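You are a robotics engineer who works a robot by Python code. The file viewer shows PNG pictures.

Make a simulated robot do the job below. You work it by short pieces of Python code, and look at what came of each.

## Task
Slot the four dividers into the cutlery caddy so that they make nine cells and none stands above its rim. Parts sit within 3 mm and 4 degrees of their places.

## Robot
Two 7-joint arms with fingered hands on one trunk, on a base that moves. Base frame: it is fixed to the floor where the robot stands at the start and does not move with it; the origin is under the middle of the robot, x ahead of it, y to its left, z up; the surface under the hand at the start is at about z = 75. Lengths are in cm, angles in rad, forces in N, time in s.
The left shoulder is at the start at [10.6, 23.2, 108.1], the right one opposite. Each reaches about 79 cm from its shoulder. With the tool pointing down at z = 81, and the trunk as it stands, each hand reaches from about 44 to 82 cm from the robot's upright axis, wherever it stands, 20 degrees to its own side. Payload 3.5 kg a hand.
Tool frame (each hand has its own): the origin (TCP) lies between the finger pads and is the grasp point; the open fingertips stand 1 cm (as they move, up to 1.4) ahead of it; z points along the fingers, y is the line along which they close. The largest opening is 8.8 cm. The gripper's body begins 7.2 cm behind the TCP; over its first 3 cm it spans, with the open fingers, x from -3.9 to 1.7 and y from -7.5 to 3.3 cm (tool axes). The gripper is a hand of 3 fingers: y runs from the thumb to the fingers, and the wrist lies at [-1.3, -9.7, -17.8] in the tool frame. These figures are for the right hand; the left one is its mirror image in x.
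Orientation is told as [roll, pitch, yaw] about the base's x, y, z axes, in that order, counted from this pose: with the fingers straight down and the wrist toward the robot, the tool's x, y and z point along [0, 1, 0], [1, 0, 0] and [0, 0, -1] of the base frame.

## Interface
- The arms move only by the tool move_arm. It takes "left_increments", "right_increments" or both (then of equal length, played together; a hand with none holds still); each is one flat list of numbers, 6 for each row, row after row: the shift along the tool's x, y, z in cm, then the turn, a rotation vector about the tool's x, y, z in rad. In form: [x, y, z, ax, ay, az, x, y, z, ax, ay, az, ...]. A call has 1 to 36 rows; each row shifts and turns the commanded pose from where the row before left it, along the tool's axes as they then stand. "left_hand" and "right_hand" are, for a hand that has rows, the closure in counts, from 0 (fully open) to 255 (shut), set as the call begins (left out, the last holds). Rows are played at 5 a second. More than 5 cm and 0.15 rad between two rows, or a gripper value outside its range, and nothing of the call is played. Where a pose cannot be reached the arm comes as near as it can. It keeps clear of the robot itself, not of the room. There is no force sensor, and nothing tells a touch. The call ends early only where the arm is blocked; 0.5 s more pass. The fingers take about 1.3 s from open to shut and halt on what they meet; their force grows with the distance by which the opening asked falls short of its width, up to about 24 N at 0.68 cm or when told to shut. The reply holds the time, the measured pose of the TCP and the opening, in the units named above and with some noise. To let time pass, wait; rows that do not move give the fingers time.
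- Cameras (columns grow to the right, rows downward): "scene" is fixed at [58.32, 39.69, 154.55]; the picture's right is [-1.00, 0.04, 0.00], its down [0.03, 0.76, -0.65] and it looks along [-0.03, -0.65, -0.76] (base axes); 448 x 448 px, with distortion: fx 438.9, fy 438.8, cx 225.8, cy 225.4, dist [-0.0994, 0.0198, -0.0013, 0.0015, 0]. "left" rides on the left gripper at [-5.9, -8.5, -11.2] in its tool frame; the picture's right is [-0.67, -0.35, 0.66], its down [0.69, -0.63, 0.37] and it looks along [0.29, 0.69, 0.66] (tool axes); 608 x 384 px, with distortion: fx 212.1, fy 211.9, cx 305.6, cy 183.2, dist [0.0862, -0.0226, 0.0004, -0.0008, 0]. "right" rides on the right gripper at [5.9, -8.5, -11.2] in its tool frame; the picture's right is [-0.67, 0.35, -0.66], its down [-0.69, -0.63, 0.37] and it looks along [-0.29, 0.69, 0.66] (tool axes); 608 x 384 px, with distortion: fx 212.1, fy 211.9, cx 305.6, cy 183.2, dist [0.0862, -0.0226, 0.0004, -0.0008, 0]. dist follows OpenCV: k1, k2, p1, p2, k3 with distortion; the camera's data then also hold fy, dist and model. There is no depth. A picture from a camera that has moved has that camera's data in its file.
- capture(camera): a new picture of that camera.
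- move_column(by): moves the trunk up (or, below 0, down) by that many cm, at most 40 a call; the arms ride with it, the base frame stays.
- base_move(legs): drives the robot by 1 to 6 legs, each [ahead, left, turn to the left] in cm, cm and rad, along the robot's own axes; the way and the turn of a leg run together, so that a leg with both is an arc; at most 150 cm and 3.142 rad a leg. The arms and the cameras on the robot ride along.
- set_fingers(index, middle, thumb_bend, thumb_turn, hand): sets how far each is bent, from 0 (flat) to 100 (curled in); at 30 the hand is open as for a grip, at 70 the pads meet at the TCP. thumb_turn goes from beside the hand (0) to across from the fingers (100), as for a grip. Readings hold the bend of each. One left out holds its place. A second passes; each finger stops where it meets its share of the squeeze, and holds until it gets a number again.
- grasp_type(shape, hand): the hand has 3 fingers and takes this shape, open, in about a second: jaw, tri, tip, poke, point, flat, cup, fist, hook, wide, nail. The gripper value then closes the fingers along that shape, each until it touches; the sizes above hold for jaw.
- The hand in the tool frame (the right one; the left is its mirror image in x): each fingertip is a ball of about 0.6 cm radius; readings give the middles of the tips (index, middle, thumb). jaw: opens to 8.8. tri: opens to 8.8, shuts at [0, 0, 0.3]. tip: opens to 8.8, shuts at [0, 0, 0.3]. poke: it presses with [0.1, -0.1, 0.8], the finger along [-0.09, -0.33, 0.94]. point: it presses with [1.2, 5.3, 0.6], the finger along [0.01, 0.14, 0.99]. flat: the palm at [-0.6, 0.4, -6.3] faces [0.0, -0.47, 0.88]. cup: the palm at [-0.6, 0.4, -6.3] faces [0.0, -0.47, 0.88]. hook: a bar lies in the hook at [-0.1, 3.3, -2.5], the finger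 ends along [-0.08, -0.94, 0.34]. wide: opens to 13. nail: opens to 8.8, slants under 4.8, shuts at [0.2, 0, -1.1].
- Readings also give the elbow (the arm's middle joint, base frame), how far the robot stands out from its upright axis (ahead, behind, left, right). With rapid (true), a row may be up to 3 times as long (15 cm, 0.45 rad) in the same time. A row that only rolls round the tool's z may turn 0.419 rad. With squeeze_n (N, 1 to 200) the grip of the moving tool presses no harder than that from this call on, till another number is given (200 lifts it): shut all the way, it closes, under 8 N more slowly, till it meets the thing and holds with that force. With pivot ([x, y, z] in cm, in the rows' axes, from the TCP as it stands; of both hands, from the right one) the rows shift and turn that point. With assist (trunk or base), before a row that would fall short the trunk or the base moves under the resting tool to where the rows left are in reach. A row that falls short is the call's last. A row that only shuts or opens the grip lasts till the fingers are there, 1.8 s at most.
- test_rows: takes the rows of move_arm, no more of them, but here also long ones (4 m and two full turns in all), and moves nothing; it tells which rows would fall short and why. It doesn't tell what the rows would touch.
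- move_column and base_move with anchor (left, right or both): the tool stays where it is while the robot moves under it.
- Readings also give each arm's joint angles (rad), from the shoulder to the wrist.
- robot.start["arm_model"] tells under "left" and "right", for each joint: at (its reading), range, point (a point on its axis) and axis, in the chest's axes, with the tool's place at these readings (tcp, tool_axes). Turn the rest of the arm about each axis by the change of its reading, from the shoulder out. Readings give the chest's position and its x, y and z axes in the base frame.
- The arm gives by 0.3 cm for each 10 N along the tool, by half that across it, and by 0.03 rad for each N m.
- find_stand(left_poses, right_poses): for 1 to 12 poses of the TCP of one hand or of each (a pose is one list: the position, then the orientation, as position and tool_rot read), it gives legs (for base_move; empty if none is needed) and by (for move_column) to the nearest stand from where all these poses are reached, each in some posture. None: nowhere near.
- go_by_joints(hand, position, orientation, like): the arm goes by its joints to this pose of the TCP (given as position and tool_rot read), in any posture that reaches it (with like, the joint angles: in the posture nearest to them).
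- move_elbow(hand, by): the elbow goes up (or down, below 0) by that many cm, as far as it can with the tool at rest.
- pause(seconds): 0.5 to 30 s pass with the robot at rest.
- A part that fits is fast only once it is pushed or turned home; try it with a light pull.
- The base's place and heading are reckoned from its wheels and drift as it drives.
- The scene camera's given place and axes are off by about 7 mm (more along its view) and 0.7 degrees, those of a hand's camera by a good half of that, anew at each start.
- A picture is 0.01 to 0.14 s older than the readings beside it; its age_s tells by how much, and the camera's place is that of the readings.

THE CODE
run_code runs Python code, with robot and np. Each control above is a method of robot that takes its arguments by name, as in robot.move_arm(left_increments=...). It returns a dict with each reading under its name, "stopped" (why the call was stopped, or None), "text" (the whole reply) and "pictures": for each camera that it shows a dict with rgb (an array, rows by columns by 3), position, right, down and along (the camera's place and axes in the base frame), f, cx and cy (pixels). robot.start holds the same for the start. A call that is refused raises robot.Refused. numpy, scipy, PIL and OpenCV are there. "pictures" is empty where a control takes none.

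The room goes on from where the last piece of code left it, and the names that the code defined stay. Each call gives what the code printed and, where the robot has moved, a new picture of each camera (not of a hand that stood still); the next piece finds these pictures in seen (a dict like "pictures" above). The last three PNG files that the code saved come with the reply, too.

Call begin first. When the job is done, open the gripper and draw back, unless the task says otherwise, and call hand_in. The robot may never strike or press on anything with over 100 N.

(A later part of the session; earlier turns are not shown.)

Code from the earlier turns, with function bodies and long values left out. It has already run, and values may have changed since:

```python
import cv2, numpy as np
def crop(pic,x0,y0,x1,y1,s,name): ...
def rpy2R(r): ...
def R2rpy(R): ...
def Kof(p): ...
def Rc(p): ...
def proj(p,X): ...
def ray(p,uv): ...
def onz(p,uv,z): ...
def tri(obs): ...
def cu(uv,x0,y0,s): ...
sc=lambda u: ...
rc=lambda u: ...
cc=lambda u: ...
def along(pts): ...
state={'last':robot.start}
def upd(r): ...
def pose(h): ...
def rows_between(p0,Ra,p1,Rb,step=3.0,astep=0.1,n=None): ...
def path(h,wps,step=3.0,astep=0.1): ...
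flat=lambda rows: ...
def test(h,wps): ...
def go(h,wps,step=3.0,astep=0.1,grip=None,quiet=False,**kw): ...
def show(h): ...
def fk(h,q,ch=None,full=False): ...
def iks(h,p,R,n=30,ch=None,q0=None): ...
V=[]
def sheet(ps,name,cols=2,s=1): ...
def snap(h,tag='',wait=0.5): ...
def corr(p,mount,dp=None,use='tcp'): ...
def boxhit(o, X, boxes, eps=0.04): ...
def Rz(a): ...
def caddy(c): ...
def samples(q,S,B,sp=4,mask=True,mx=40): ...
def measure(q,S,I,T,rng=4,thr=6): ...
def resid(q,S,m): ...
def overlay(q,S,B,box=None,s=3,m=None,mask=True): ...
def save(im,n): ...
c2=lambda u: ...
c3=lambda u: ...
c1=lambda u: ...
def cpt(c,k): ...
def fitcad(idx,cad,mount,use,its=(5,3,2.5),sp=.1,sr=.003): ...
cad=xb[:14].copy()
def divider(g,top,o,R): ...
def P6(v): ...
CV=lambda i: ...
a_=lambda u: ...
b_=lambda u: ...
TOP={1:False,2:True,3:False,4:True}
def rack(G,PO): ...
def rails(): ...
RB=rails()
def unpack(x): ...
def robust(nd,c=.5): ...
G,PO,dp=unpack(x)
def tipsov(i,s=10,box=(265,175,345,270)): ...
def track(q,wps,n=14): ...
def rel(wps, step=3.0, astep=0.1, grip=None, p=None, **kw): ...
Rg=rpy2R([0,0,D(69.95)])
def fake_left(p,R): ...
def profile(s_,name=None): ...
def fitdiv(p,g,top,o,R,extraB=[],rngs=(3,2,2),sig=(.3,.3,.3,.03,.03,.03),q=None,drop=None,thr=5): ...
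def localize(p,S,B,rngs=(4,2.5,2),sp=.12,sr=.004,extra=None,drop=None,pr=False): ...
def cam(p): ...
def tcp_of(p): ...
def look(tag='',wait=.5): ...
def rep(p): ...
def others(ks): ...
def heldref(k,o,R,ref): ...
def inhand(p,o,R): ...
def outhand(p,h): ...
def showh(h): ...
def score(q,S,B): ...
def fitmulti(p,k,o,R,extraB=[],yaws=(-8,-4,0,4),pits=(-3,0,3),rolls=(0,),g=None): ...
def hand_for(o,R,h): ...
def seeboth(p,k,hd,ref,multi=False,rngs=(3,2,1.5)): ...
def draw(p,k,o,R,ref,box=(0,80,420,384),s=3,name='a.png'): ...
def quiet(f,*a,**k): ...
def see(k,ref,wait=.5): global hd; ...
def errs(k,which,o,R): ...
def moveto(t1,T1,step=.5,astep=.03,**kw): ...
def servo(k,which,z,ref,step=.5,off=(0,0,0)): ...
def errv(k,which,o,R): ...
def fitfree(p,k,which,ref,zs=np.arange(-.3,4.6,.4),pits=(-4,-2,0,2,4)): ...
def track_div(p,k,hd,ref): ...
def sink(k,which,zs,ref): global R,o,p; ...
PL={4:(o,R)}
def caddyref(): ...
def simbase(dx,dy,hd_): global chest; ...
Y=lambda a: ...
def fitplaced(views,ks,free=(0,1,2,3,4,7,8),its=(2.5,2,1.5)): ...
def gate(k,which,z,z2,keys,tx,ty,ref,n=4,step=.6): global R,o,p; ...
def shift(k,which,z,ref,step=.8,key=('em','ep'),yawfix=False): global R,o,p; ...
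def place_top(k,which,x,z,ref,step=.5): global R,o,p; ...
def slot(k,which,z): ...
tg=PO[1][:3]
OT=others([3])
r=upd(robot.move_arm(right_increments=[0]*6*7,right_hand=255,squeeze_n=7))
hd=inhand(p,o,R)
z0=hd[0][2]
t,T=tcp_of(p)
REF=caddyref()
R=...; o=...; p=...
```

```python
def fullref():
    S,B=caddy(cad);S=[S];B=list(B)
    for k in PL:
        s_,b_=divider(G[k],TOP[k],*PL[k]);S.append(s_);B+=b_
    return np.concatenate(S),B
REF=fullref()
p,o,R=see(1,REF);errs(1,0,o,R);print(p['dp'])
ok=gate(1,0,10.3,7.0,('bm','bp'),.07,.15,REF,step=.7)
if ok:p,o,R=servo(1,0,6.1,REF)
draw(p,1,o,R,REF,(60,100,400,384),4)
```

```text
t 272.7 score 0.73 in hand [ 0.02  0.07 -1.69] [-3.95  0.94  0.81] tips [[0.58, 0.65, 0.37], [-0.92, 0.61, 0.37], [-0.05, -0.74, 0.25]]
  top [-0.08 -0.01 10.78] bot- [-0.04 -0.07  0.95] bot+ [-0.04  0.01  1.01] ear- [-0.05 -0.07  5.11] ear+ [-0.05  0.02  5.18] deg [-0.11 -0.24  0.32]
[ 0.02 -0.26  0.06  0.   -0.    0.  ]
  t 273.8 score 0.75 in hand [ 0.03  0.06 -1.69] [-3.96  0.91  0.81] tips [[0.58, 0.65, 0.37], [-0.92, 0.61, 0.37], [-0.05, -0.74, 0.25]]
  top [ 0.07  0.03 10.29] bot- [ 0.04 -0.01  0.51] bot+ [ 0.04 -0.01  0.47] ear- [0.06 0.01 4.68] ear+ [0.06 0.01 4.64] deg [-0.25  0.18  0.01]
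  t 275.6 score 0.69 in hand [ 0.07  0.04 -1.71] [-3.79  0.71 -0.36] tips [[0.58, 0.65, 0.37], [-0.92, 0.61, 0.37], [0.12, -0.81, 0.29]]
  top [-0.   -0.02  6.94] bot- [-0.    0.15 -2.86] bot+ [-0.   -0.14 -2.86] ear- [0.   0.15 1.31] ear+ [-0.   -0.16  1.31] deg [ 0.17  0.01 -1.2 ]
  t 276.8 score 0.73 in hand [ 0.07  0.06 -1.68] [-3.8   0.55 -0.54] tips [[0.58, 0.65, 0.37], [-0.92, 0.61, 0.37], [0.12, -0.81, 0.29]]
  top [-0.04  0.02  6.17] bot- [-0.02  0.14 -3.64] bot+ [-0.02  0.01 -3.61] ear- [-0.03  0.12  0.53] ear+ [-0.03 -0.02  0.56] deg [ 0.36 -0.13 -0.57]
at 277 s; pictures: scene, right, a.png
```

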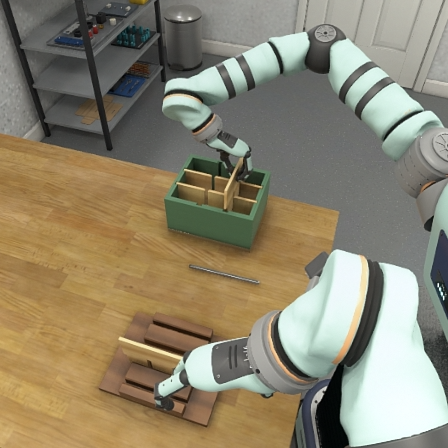

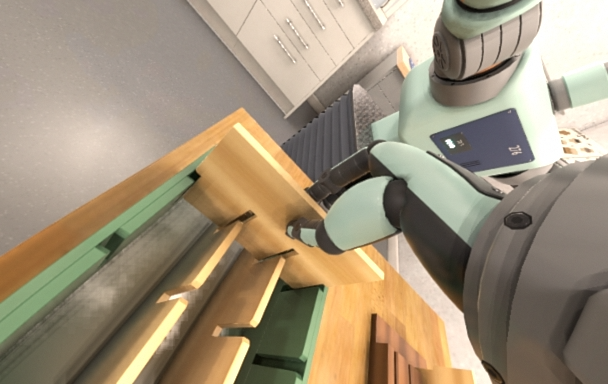

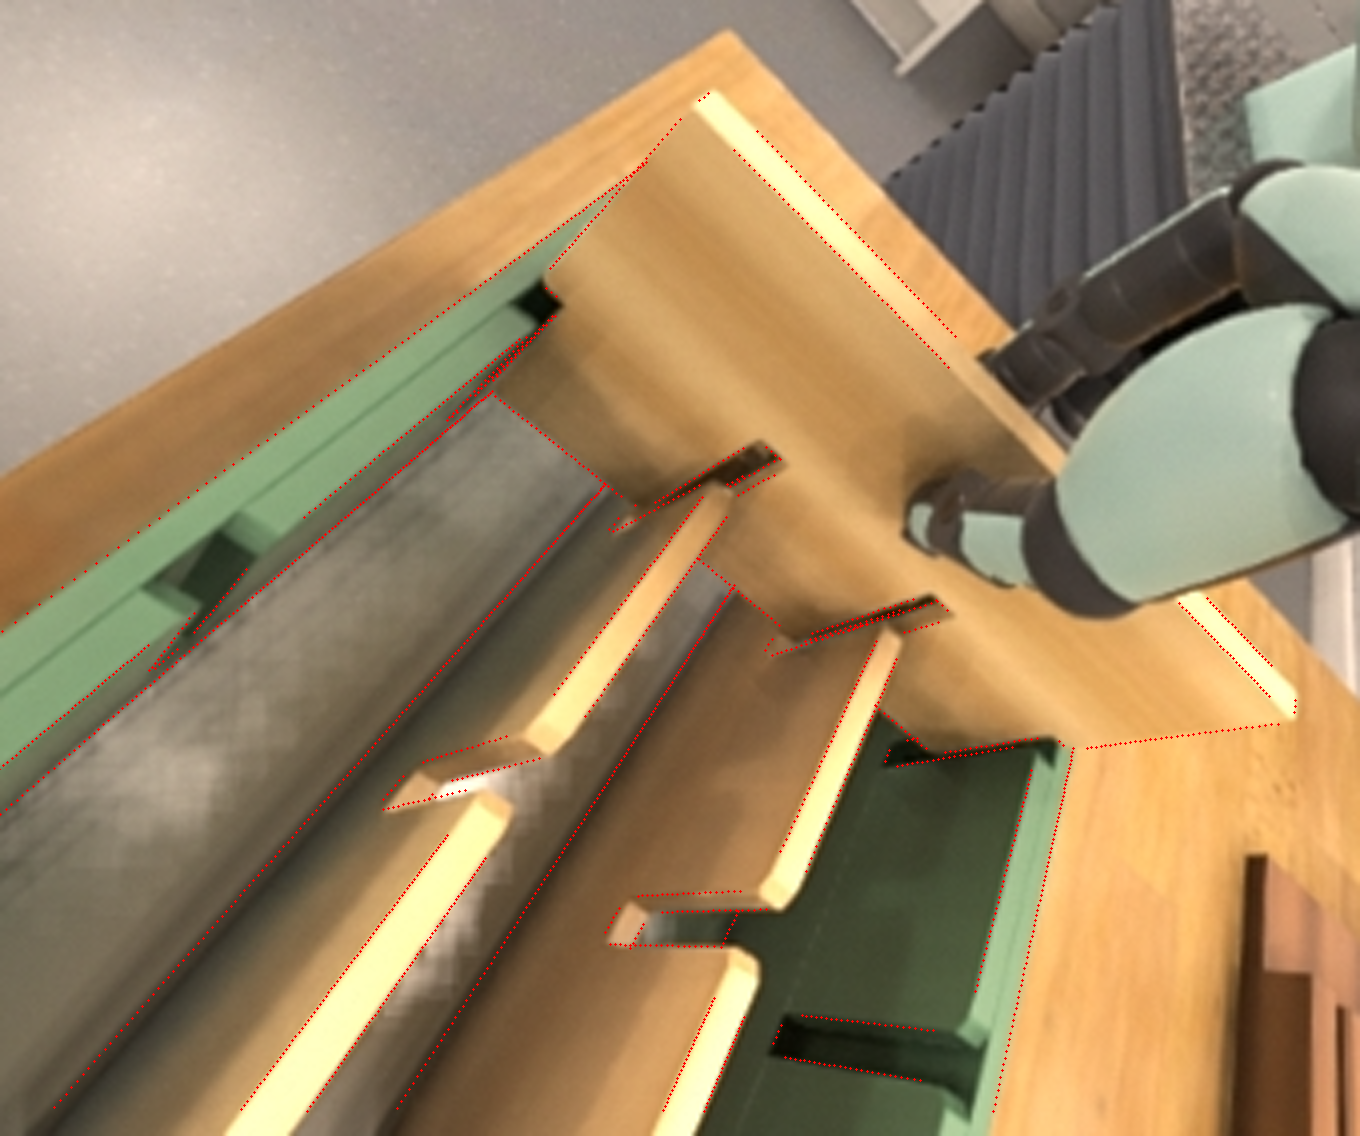

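```python
ok=gate(1,0,6.0,5.1,('em','ep'),.06,.1,REF,step=.45)
if ok:sink(1,0,[4.25],REF)
draw(p,1,o,R,REF,(60,100,400,384),4)
```

```text
t 277.8 score 0.67 in hand [ 0.07  0.04 -1.7 ] [-3.71  0.72 -0.48] tips [[0.58, 0.65, 0.37], [-0.92, 0.61, 0.37], [0.12, -0.81, 0.29]]
  top [ 0.01 -0.04  5.93] bot- [ 0.04 -0.06 -3.89] bot+ [ 0.04  0.03 -3.85] ear- [ 0.03 -0.08  0.28] ear+ [0.03 0.03 0.32] deg [ 0.14 -0.16  0.39]
  t 279.0 score 0.67 in hand [ 0.07  0.04 -1.67] [-3.6   0.43 -0.31] tips [[0.59, 0.62, 0.28], [-0.92, 0.61, 0.37], [-0.05, -0.88, 0.28]]
  top [ 0.   -0.01  5.08] bot- [ 0.04 -0.03 -4.74] bot+ [ 0.04  0.01 -4.69] ear- [ 0.02 -0.03 -0.57] ear+ [ 0.02  0.01 -0.52] deg [-0.03 -0.22  0.18]
  t 280.2 score 0.72 in hand [ 0.06  0.07 -1.65] [-3.99  0.45 -0.19] tips [[0.58, 0.55, 0.36], [-0.92, 0.61, 0.37], [-0.05, -0.88, 0.28]]
  top [-0.01  0.09  4.25] bot- [ 0.01 -0.01 -5.57] bot+ [ 0.01  0.06 -5.54] ear- [ 0.    0.01 -1.4 ] ear+ [ 0.    0.09 -1.37] deg [-0.4  -0.13  0.3 ]
   dp [ 0.02 -0.08 -0.07]
at 280 s; pictures: scene, right, a.png
```

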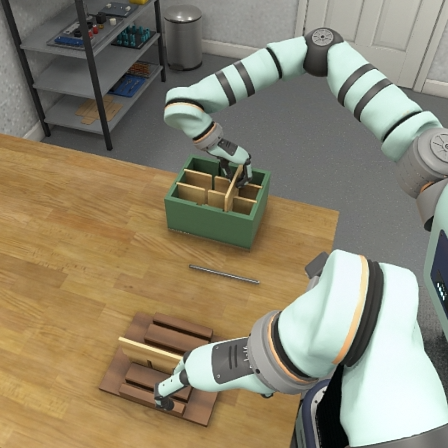

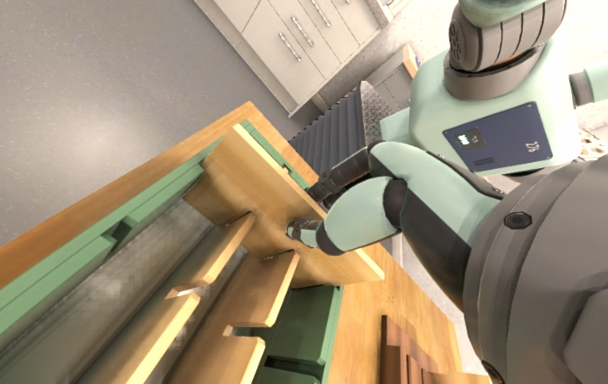

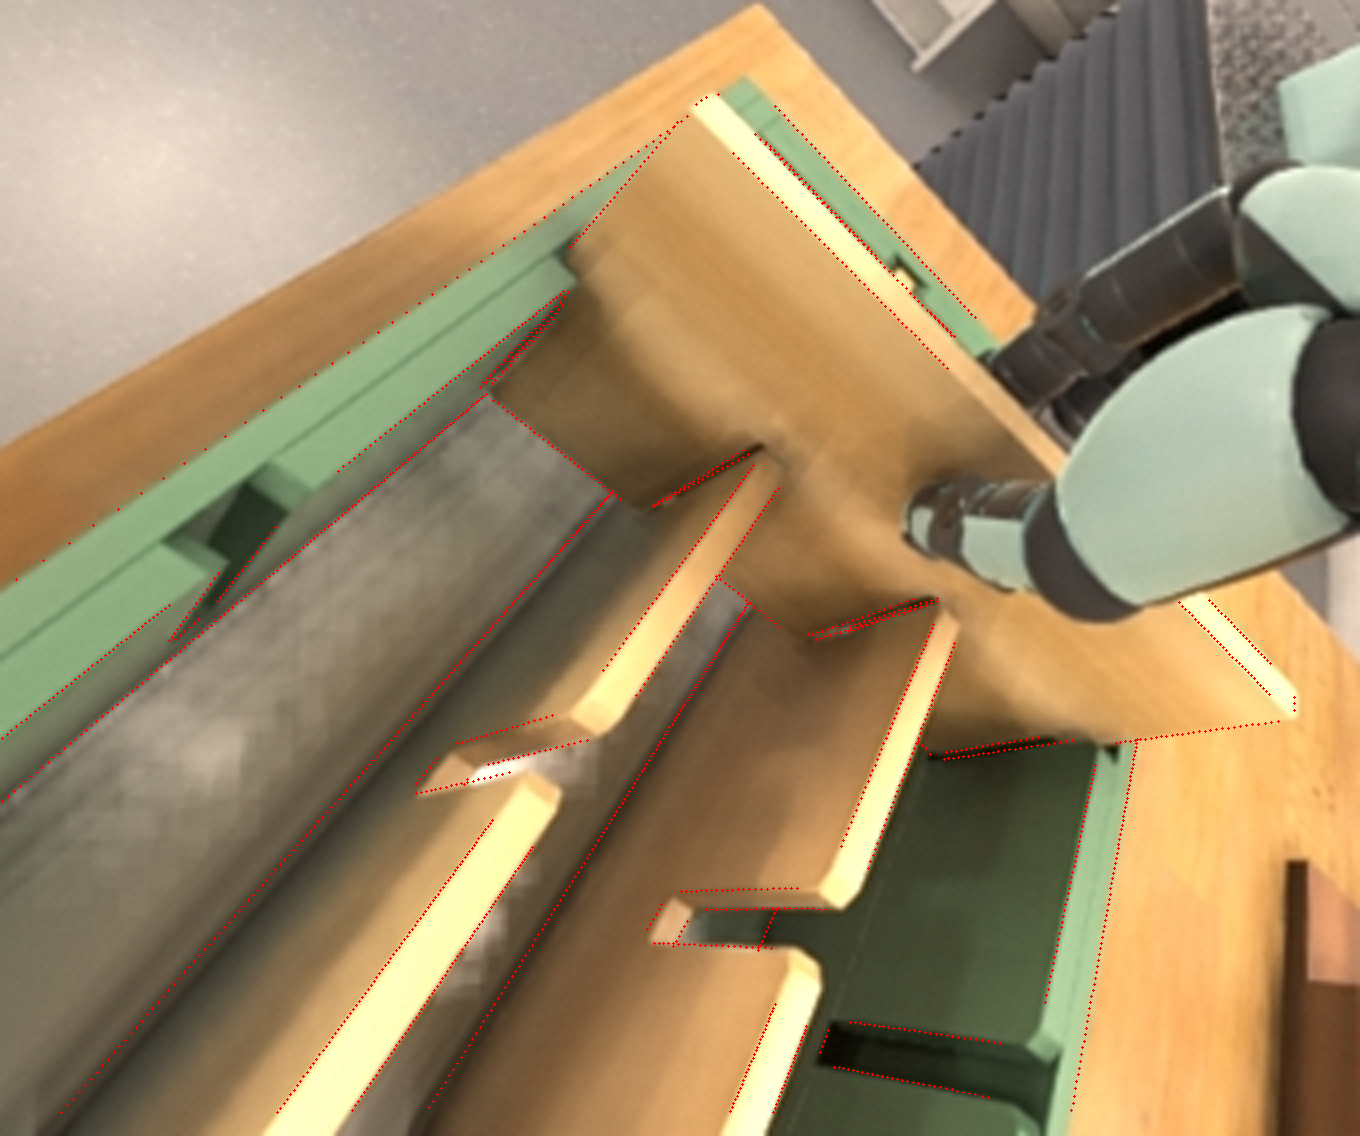

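```python
sink(1,0,[3.2,2.0,1.0,.2,-.25],REF)
draw(p,1,o,R,REF,(60,60,400,384),4)
```

```text
t 282.1 score 0.71 in hand [ 0.08  0.1  -1.62] [-3.93  0.06 -0.25] tips [[0.58, 0.55, 0.36], [-0.92, 0.61, 0.37], [-0.05, -0.88, 0.28]]
  top [-0.03  0.    3.15] bot- [-0.02  0.06 -6.66] bot+ [-0.02  0.02 -6.65] ear- [-0.02  0.04 -2.49] ear+ [-0.02  0.   -2.48] deg [ 0.23 -0.03 -0.15]
   dp [ 0.05 -0.14 -0.05]
  t 283.5 score 0.73 in hand [ 0.06  0.02 -1.69] [-3.19  1.02 -0.06] tips [[0.58, 0.55, 0.36], [-0.92, 0.61, 0.37], [-0.05, -0.88, 0.28]]
  top [ 0.06 -0.1   2.05] bot- [-0.04  0.   -7.67] bot+ [-0.05  0.02 -7.82] ear- [ 0.   -0.05 -3.5 ] ear+ [ 0.   -0.03 -3.66] deg [0.66 0.63 0.07]
   dp [-0.01 -0.12  0.01]
  t 285.1 score 0.64 in hand [ 0.08 -0.11 -1.75] [-2.16  1.18  0.27] tips [[0.58, 0.55, 0.36], [-0.96, 0.61, 0.29], [0.1, -0.94, 0.29]]
  top [-0.08 -0.12  1.07] bot- [-0.19 -0.02 -8.66] bot+ [-0.19  0.07 -8.81] ear- [-0.14 -0.09 -4.48] ear+ [-0.14  0.01 -4.65] deg [0.86 0.62 0.37]
   dp [ 0.01 -0.05  0.06]
  t 286.4 score 0.71 in hand [ 0.03 -0.06 -1.62] [-1.81  1.5  -0.1 ] tips [[0.58, 0.55, 0.36], [-0.96, 0.61, 0.29], [-0.03, -0.88, 0.28]]
  top [0.06 0.03 0.07] bot- [ 0.06  0.12 -9.72] bot+ [ 0.06  0.05 -9.73] ear- [ 0.06  0.1  -5.55] ear+ [ 0.06  0.02 -5.56] deg [ 0.35  0.04 -0.29]
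   dp [ 0.12 -0.17 -0.01]
  t 287.3 score 0.75 in hand [-0.07  0.01 -1.61] [-1.97  1.82  0.5 ] tips [[0.58, 0.55, 0.36], [-0.96, 0.61, 0.29], [-0.03, -0.88, 0.28]]
  top [ 0.11  0.07 -0.15] bot- [ 0.04  0.06 -9.9 ] bot+ [  0.04   0.14 -10.  ] ear- [ 0.07  0.04 -5.73] ear+ [ 0.07  0.13 -5.83] deg [0.16 0.41 0.33]
   dp [ 0.2  -0.02  0.15]
at 287 s; pictures: scene, right, a.png
```

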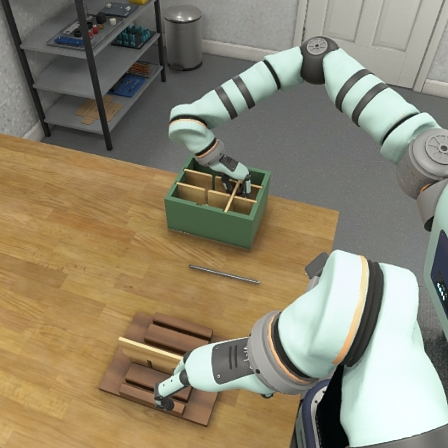

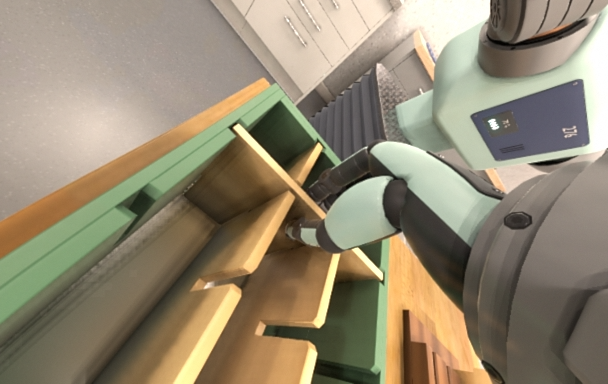

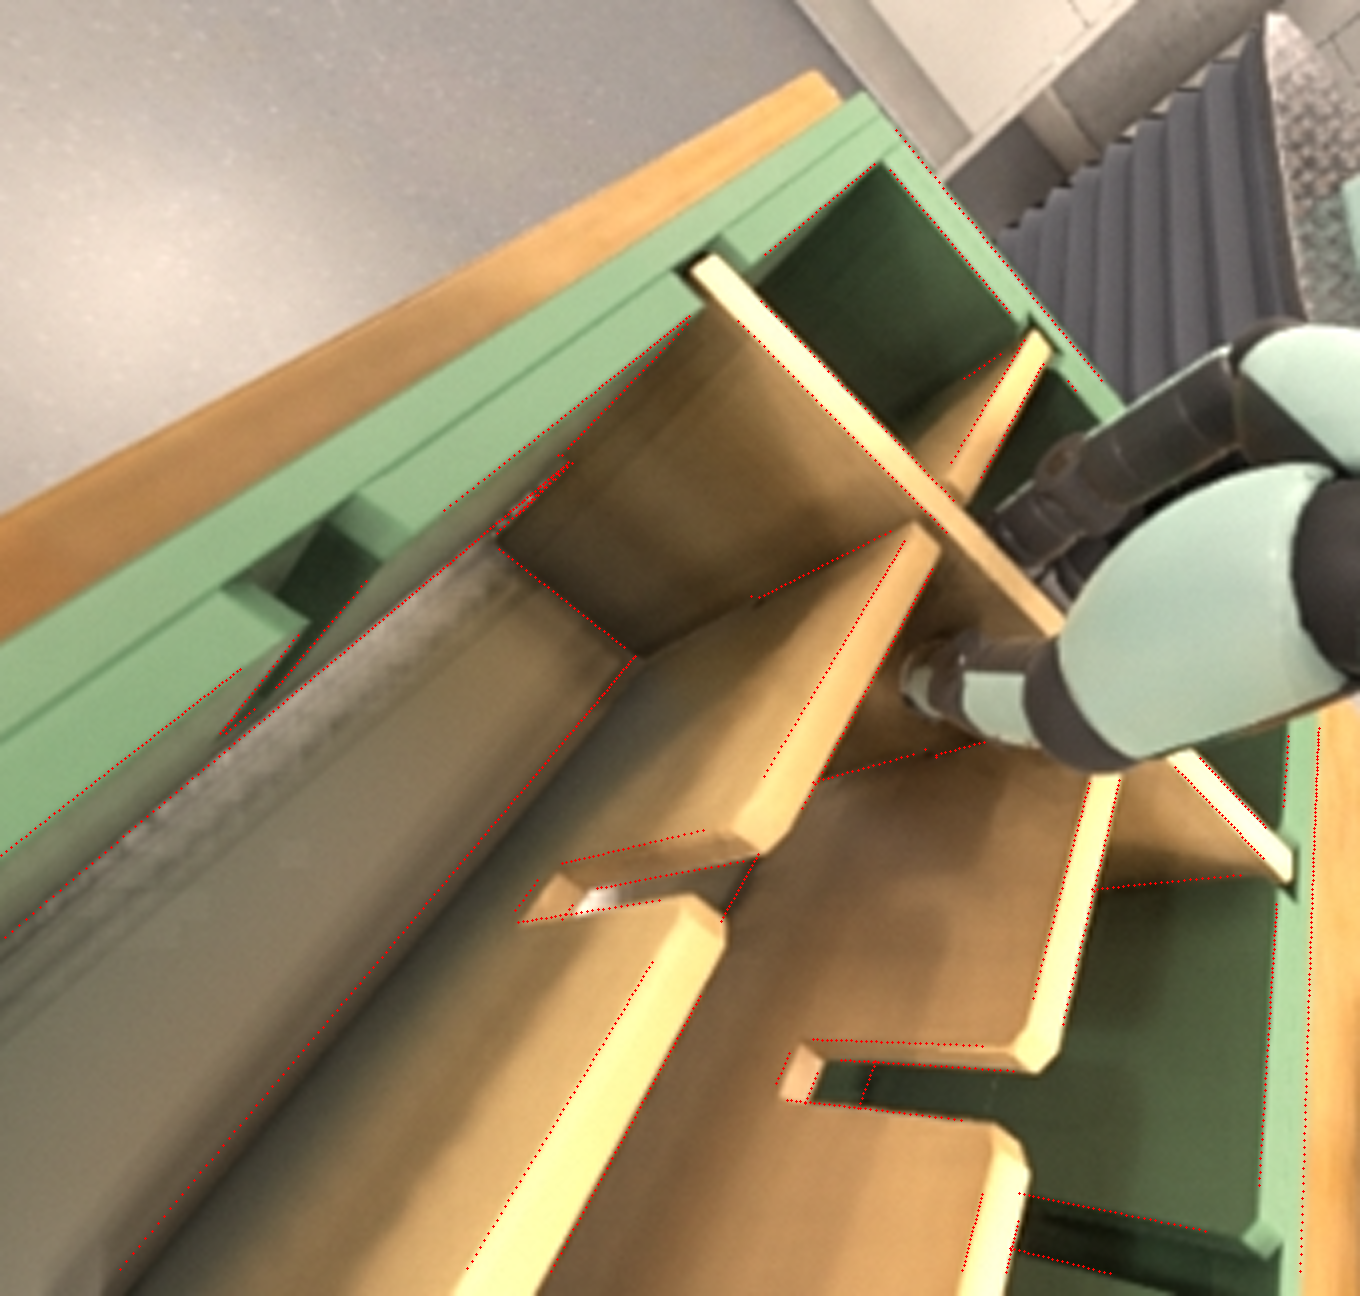

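```python
t,T=tcp_of(p);moveto(t-[0,0,.2],T,step=.2)
r=upd(robot.move_arm(right_increments=[0]*6*2,right_hand=212));print(r['right_finger_gap'])
PL[1]=(o,R);state['ref']=caddyref();p=look();t,T=tcp_of(p)
p=rel([(t+[0,0,7],T)],step=1)
i3=len(V)
p=rel([((57,-32,99),Y(160))],step=2)
go('right',[((55,-27,98),Y(200))]);look()
go('right',[((56,-28,98),Y(120))]);look()
go('right',[((58,-34,98),Y(85))]);look()
S,B,out=fitplaced(V[i3:],[4,2,1],free=())
for k,w in((4,0),(2,1),(1,0)):PL[k]=out[k][:2];errs(k,w,*PL[k])
for p in V[i3:]:print(p['dp'][:3])
save(overlay(cam(V[-3]),S,B,(0,90,330,384),4),'a.png')
```

```text
1.36
tcp [ 51.59 -31.13  90.97] [ -1.63  -2.19 159.69] err [-0.14  0.07 -0.06] [ 0.13 -0.09 -0.07] gap 1.36 q [ 1.87  1.55 -1.81  1.55 -1.68  2.31 -0.2 ] 
tcp [ 57.09 -31.88  99.02] [ -0.04   0.26 160.44] err [0.09 0.12 0.02] [-0.05 -0.26  0.44] gap 1.36 q [ 2.14  1.37 -2.    1.23 -1.91  2.69 -0.59] 
right t 295.9 [54.87, -27.08, 98.17] [0.002, 0.003, -2.794] gap 1.36 q [2.276, 1.339, -2.061, 1.602, -2.026, 2.58, -0.857] elb [37.56, -34.31, 121.76]
right t 299.6 [55.95, -27.96, 97.94] [0.005, -0.002, 2.096] gap 1.36 q [1.836, 1.576, -1.552, 1.449, -1.396, 2.133, 0.6] elb [33.27, -39.59, 115.93]
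right t 302.5 [58.2, -33.84, 98.02] [-0.003, 0.0, 1.487] gap 1.36 q [1.773, 1.712, -1.545, 1.374, -1.199, 1.792, 1.087] elb [29.35, -41.73, 115.57]
  top [-0.02 -0.   -0.12] bot- [-0.04 -0.16 -9.9 ] bot+ [-0.04 -0.23 -9.94] ear- [-0.03 -0.08 -5.74] ear+ [-0.03 -0.15 -5.77] deg [-1.13  0.1  -0.24]
  top [ 0.03 -0.01 -0.13] bot- [ 0.02  0.11 -9.92] bot+ [ 0.02  0.12 -9.93] ear- [ 0.03  0.06 -5.75] ear+ [ 0.03  0.07 -5.76] deg [0.71 0.04 0.02]
  top [ 0.06  0.04 -0.13] bot- [ 0.    0.06 -9.89] bot+ [ 0.    0.09 -9.97] ear- [ 0.03  0.04 -5.72] ear+ [ 0.03  0.08 -5.8 ] deg [0.2  0.32 0.13]
[ 0.09 -0.03  0.01]
[-0.01 -0.05  0.02]
[ 0.01 -0.07  0.07]
[0.02 0.02 0.02]
at 303 s; pictures: scene, right, a.png
```

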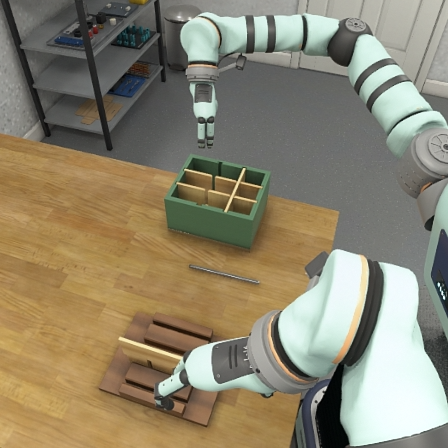

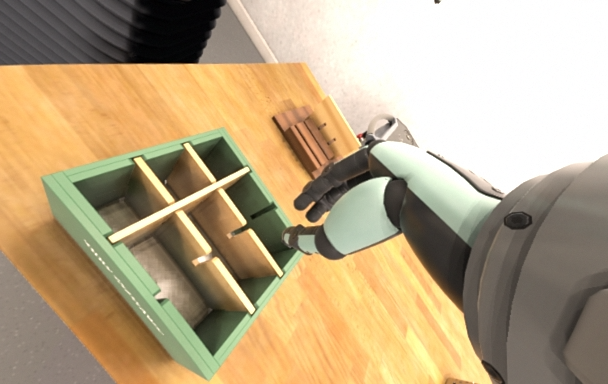

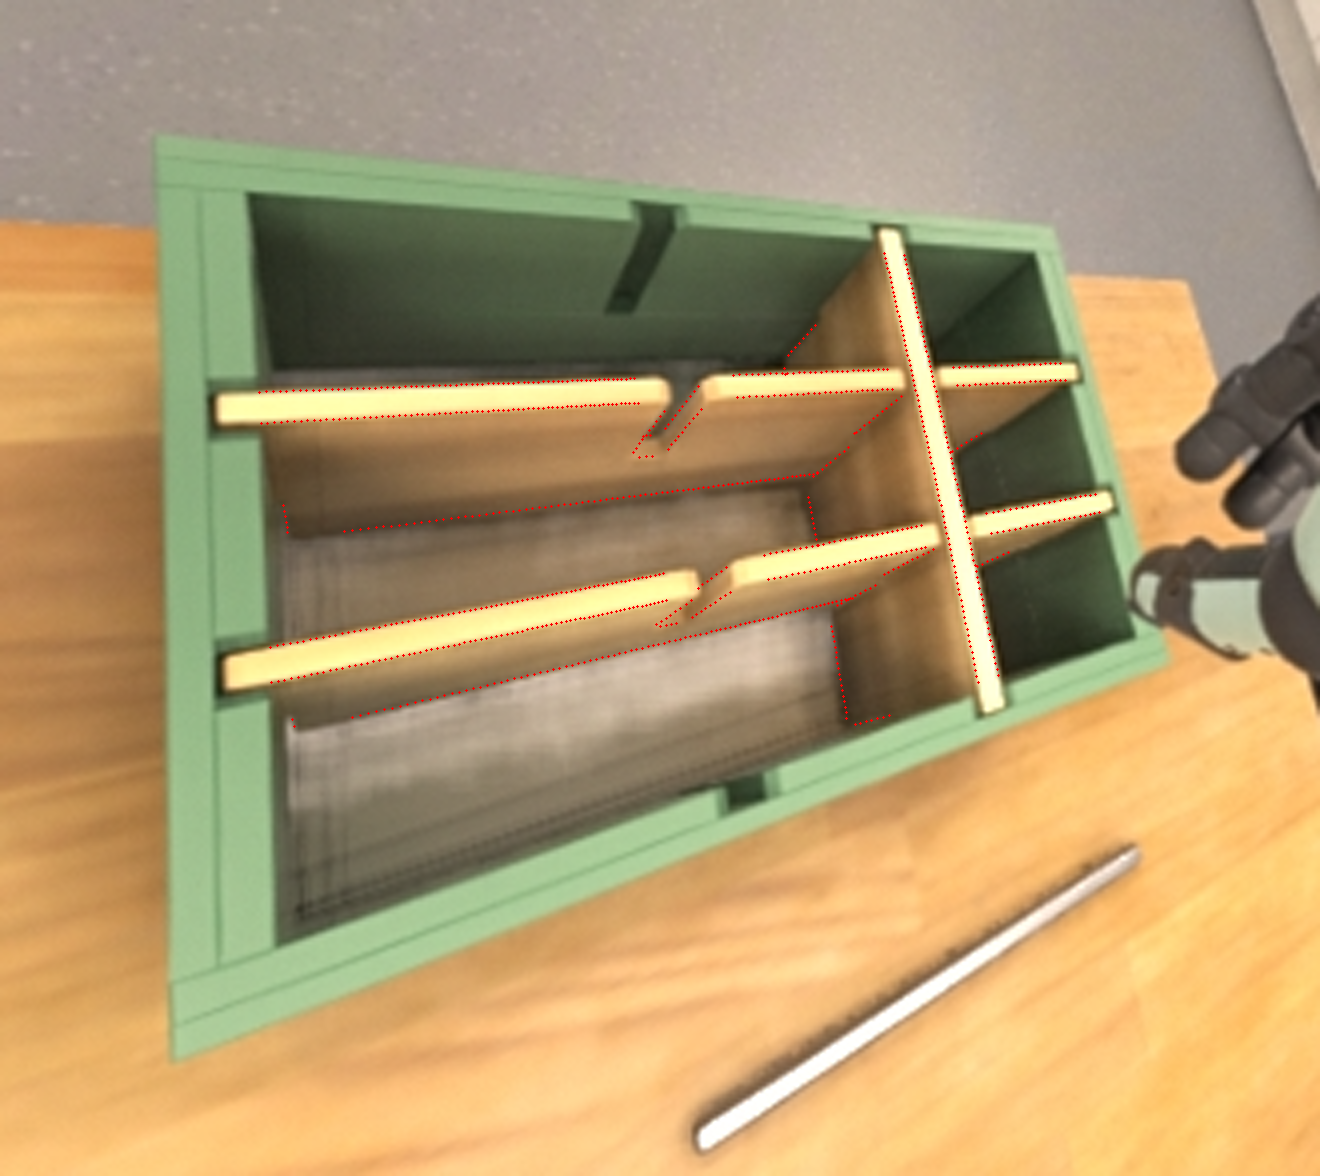

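```python
state['ref']=None
tg=PO[3][:3]
go('right',[((62,-10,100),Y(75)),((tg[0],tg[1],96),Y(70))],grip=206)
state['ref']=others([3]);p=look();print(p['dp'])
rel([((tg[0],tg[1],88),Rg)],step=1.5)
p=rel([((tg[0],tg[1],87),Rg)],step=.5);print(p['dp'])
save(overlay(cam(p),*state['ref'],(60,80,420,340),3),'a.png')
```

```text
right t 307.3 [66.8, 7.25, 95.96] [-0.002, 0.004, 1.232] gap 1.52 q [1.981, 0.908, -1.532, 1.525, -1.365, 0.984, 2.58] elb [46.89, -25.11, 116.26]
[-0.    0.01  0.03  0.    0.    0.  ]
tcp [66.87  7.1  87.93] [ 0.18 -0.35 69.67] err [-0.08 -0.06 -0.07] [ 0.39  0.05 -0.28] gap 1.52 q [ 1.85  0.87 -1.57  1.54 -1.43  0.82  2.65] 
tcp [66.93  7.13 87.1 ] [ 0.13  0.11 69.8 ] err [-0.03 -0.03  0.1 ] [-0.06  0.16 -0.15] gap 1.52 q [ 1.84  0.85 -1.58  1.53 -1.44  0.81  2.65] 
[-0.12  0.06  0.01 -0.   -0.   -0.  ]
at 311 s; pictures: scene, right, a.png
```

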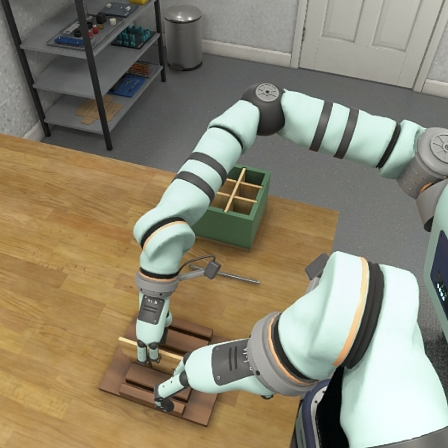

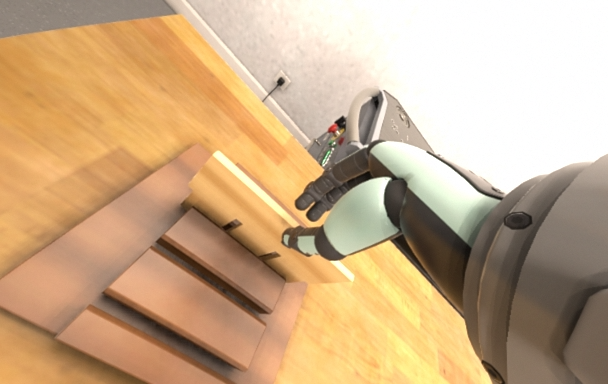

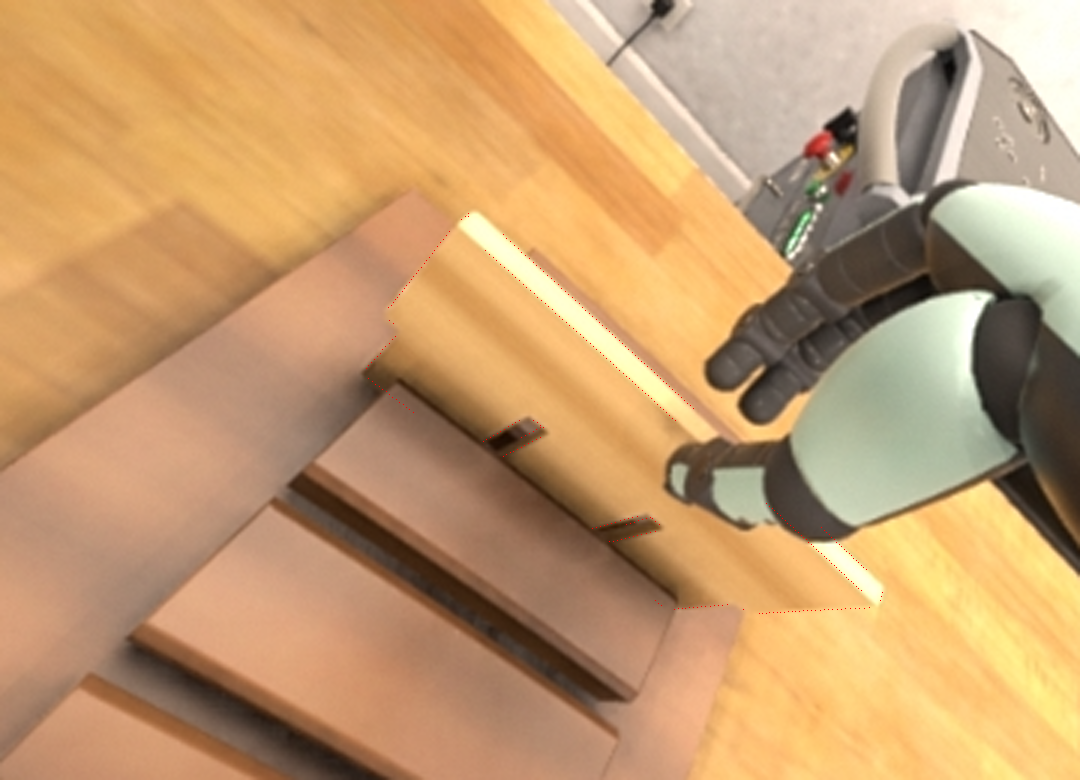

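```python
p=rel([((tg[0],tg[1],84.15),Rg)],step=.6)
o,R=P6(PO[3]);state['ref']=None
def see0(k):
    global hd
    p=snap('right');state['view']=p;o,R,hd=track_div(p,k,hd,(None,RB));return p,o,R
hd=inhand(p,o,R)
r=upd(robot.move_arm(right_increments=[0]*6*7,right_hand=255,squeeze_n=7));print(r['right_finger_gap'])
p,o,R=see0(3);z0=hd[0][2]
t,T=tcp_of(p)
moveto(t+[0,0,1],T,step=.4);p,o,R=see0(3)
if abs(hd[0][2]-z0)<.2:
    moveto(t+[0,0,3.5],T,step=.5);p,o,R=see0(3)
    moveto(t+[0,0,15],T,step=1);p,o,R=see0(3)
S,B=divider(G[3],False,o,R);save(overlay(cam(p),S,B,(100,80,420,340),4),'a.png')
```

```text
tcp [66.97  7.23 84.14] [-0.37  0.04 70.19] err [ 0.01  0.07 -0.01] [-0.16 -0.34  0.24] gap 1.52 q [ 1.79  0.83 -1.6   1.51 -1.46  0.76  2.65] 
0.0
  t 315.4 score 0.68 in hand [-0.01 -0.08 -1.57] [0.98 0.03 0.43] tips [[0.65, 0.58, 0.43], [-0.86, 0.63, 0.46], [0.03, -0.82, 0.35]]
  t 316.8 score 0.72 in hand [ 0.03 -0.08 -1.56] [ 0.76 -1.08  0.47] tips [[0.65, 0.58, 0.43], [-0.86, 0.63, 0.46], [0.03, -0.82, 0.35]]
  t 318.9 score 0.68 in hand [-0.06 -0.05 -1.6 ] [-0.59  1.97  3.02] tips [[0.6, 0.5, 0.41], [-0.86, 0.63, 0.46], [0.03, -0.82, 0.35]]
  t 322.2 score 0.50 in hand [-0.08 -0.06 -1.57] [-0.61  1.95  2.11] tips [[0.6, 0.5, 0.41], [-0.98, 0.59, 0.3], [0.16, -0.77, 0.27]]
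at 322 s; pictures: scene, right, a.png
```

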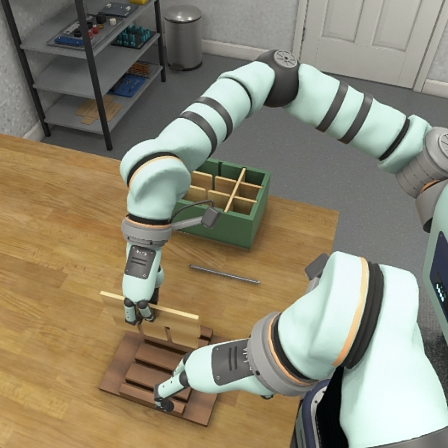

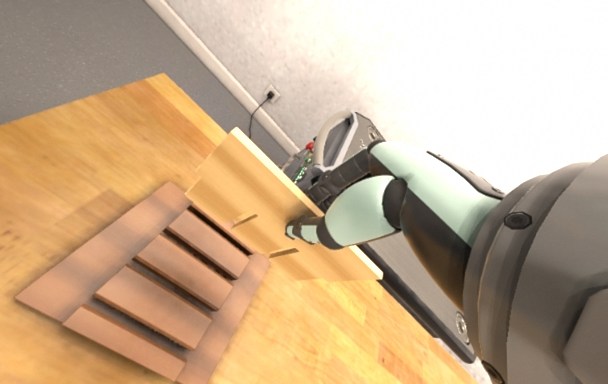

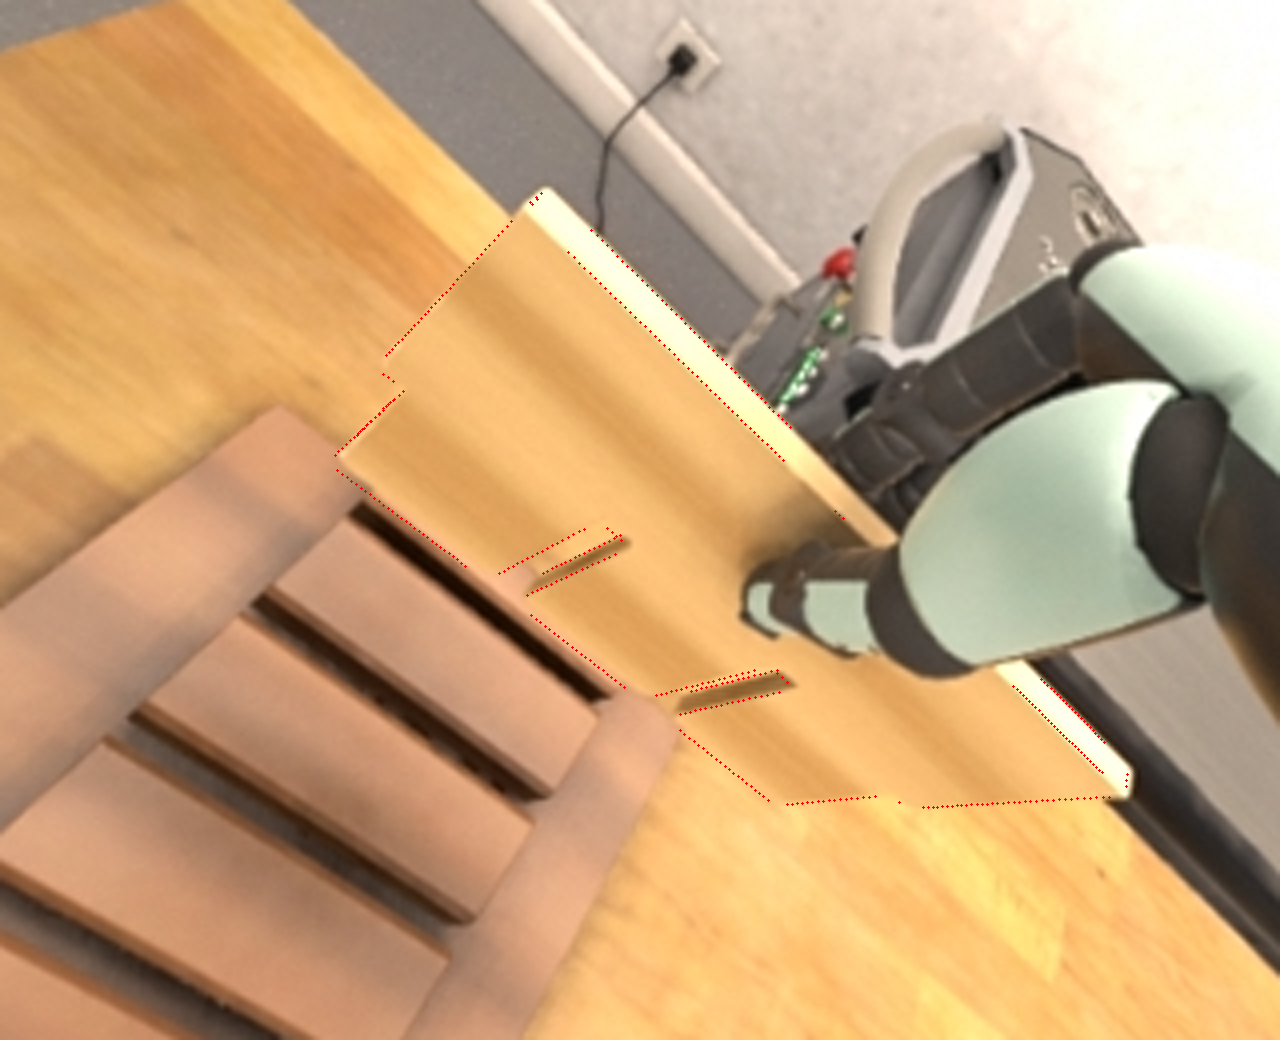

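```python
REF=fullref()
go('right',[((60,-15,100),Y(100)),((56,-24,100),Y(145)),((57.4,-33.4,98),Y(158))],step=1.8,astep=.08)
p,o,R=see(3,REF);errs(3,1,o,R)
if state['score']>.6:
    for i in range(2):p,o,R=servo(3,1,10.8,REF)
print(p['dp']);show('right');draw(p,3,o,R,REF)
```

```text
right t 329.0 [57.2, -33.18, 97.76] [-0.005, -0.001, 2.757] gap 0.0 q [2.114, 1.382, -2.021, 1.185, -1.874, 2.655, -0.585] elb [37.56, -36.25, 118.36]
  t 329.5 score 0.79 in hand [-0.11  0.05 -1.6 ] [-2.11  0.91 -1.6 ] tips [[0.36, 0.6, 0.4], [-0.98, 0.59, 0.3], [0.01, -0.78, 0.24]]
  top [-0.12  0.36 13.35] bot- [-0.21  0.44  3.61] bot+ [-0.24 -0.4   3.5 ] ear- [-0.17  0.62  7.78] ear+ [-0.19 -0.29  7.66] deg [-2.01  0.51 -3.51]
  t 331.7 score 0.77 in hand [-0.11  0.1  -1.64] [-4.15  0.7  -0.15] tips [[0.47, 0.59, 0.34], [-1.03, 0.67, 0.25], [-0.02, -0.77, 0.29]]
  top [ 0.03 -0.09 10.93] bot- [ 0.06 -0.53  1.11] bot+ [ 0.06 -0.26  1.15] ear- [ 0.05 -0.41  5.28] ear+ [ 0.05 -0.12  5.32] deg [-1.79 -0.16  1.1 ]
  t 332.8 score 0.74 in hand [-0.11  0.12 -1.63] [-4.28  0.63 -0.13] tips [[0.47, 0.59, 0.34], [-1.03, 0.67, 0.25], [-0.02, -0.77, 0.29]]
  top [-0.06  0.07 10.77] bot- [-0.11 -0.06  1.  ] bot+ [-0.11  0.01  0.93] ear- [-0.09 -0.02  5.18] ear+ [-0.09  0.05  5.1 ] deg [-0.58  0.3   0.27]
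[ 0.04 -0.11 -0.08  0.    0.    0.  ]
right t 332.8 [57.46, -33.27, 95.28] [-0.008, -0.065, 2.797] gap 0.0 q [2.051, 1.319, -2.059, 1.124, -1.859, 2.662, -0.682] elb [39.29, -35.37, 117.19]
at 333 s; pictures: scene, right, a.png
```

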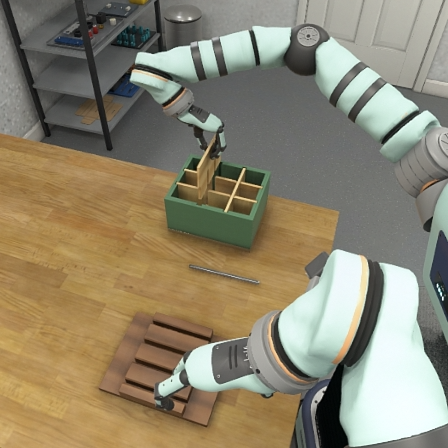

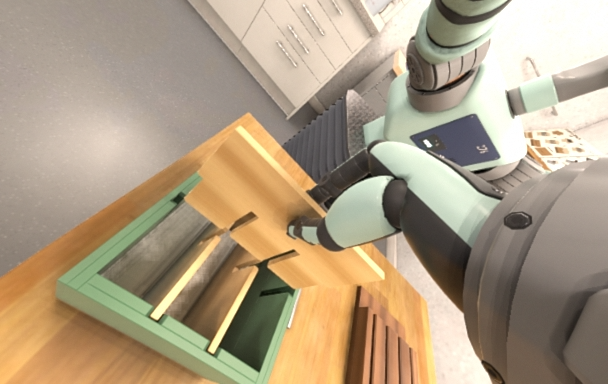

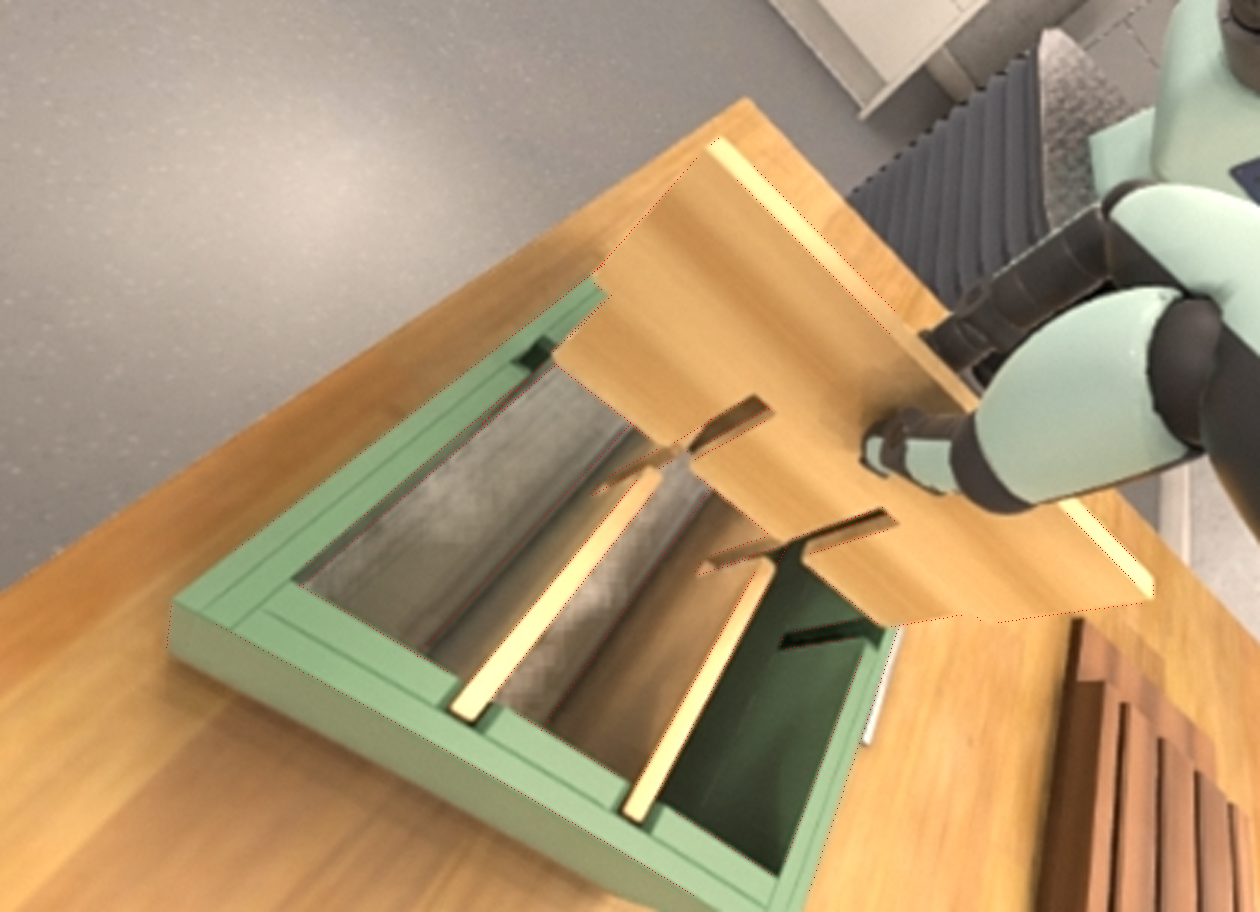

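```python
ok=gate(3,1,10.3,7.0,('bm','bp'),.07,.15,REF,step=.7)
if ok:ok=gate(3,1,6.05,5.1,('em','ep'),.06,.1,REF,step=.45)
if ok:sink(3,1,[4.25],REF)
draw(p,3,o,R,REF,(60,100,400,384),4)
```

```text
t 333.8 score 0.76 in hand [-0.11  0.1  -1.64] [-4.27  0.72 -0.09] tips [[0.47, 0.59, 0.34], [-1.03, 0.67, 0.25], [-0.02, -0.77, 0.29]]
  top [-0.01 -0.07 10.3 ] bot- [-0.01  0.    0.51] bot+ [-0.01 -0.04  0.5 ] ear- [-0.01 -0.02  4.67] ear+ [-0.01 -0.06  4.67] deg [ 0.27  0.03 -0.19]
  t 335.8 score 0.70 in hand [-0.1   0.16 -1.59] [-4.54  0.42 -0.19] tips [[0.47, 0.59, 0.34], [-1.03, 0.67, 0.25], [-0.02, -0.77, 0.29]]
  top [0.05 0.08 6.96] bot- [ 0.12 -0.02 -2.89] bot+ [ 0.12  0.03 -2.78] ear- [0.09 0.01 1.28] ear+ [0.09 0.06 1.39] deg [-0.44 -0.43  0.21]
  t 337.3 score 0.68 in hand [-0.08  0.15 -1.6 ] [-4.62  0.31 -0.13] tips [[0.5, 0.56, 0.48], [-0.96, 0.64, 0.38], [-0.04, -0.79, 0.35]]
  top [-0.08  0.    6.04] bot- [-0.09  0.05 -3.75] bot+ [-0.09 -0.01 -3.76] ear- [-0.08  0.04  0.41] ear+ [-0.08 -0.02  0.41] deg [ 0.1   0.04 -0.23]
  t 338.2 score 0.65 in hand [-0.07 -0.04 -1.59] [-2.46  0.89  5.61] tips [[0.68, 0.5, 0.5], [-0.96, 0.64, 0.38], [-0.04, -0.79, 0.35]]
  top [ 0.02 -0.2   6.03] bot- [-0.02 -0.49 -3.74] bot+ [-0.08  0.84 -3.78] ear- [ 0.02 -0.71  0.43] ear+ [-0.05  0.74  0.38] deg [2.23 0.3  5.54]
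  t 339.8 score 0.70 in hand [-0.01 -0.02 -1.53] [-2.31  0.18  4.8 ] tips [[0.66, 0.49, 0.43], [-0.96, 0.76, 0.3], [0.04, -0.89, 0.32]]
  top [-0.04  0.09  5.96] bot- [ 0.09  0.16 -3.93] bot+ [ 0.08  0.08 -3.75] ear- [0.03 0.15 0.23] ear+ [0.03 0.06 0.42] deg [ 0.14 -0.73 -0.33]
  t 340.8 score 0.68 in hand [-0.01 -0.02 -1.51] [-2.01  0.01  4.53] tips [[0.66, 0.49, 0.43], [-0.96, 0.76, 0.3], [0.04, -0.89, 0.32]]
  top [-0.03  0.02  6.04] bot- [-0.    0.14 -3.78] bot+ [-0.   -0.   -3.74] ear- [-0.02  0.13  0.38] ear+ [-0.02 -0.03  0.43] deg [ 0.28 -0.17 -0.6 ]
not aligned
at 341 s; pictures: scene, right, a.png
```

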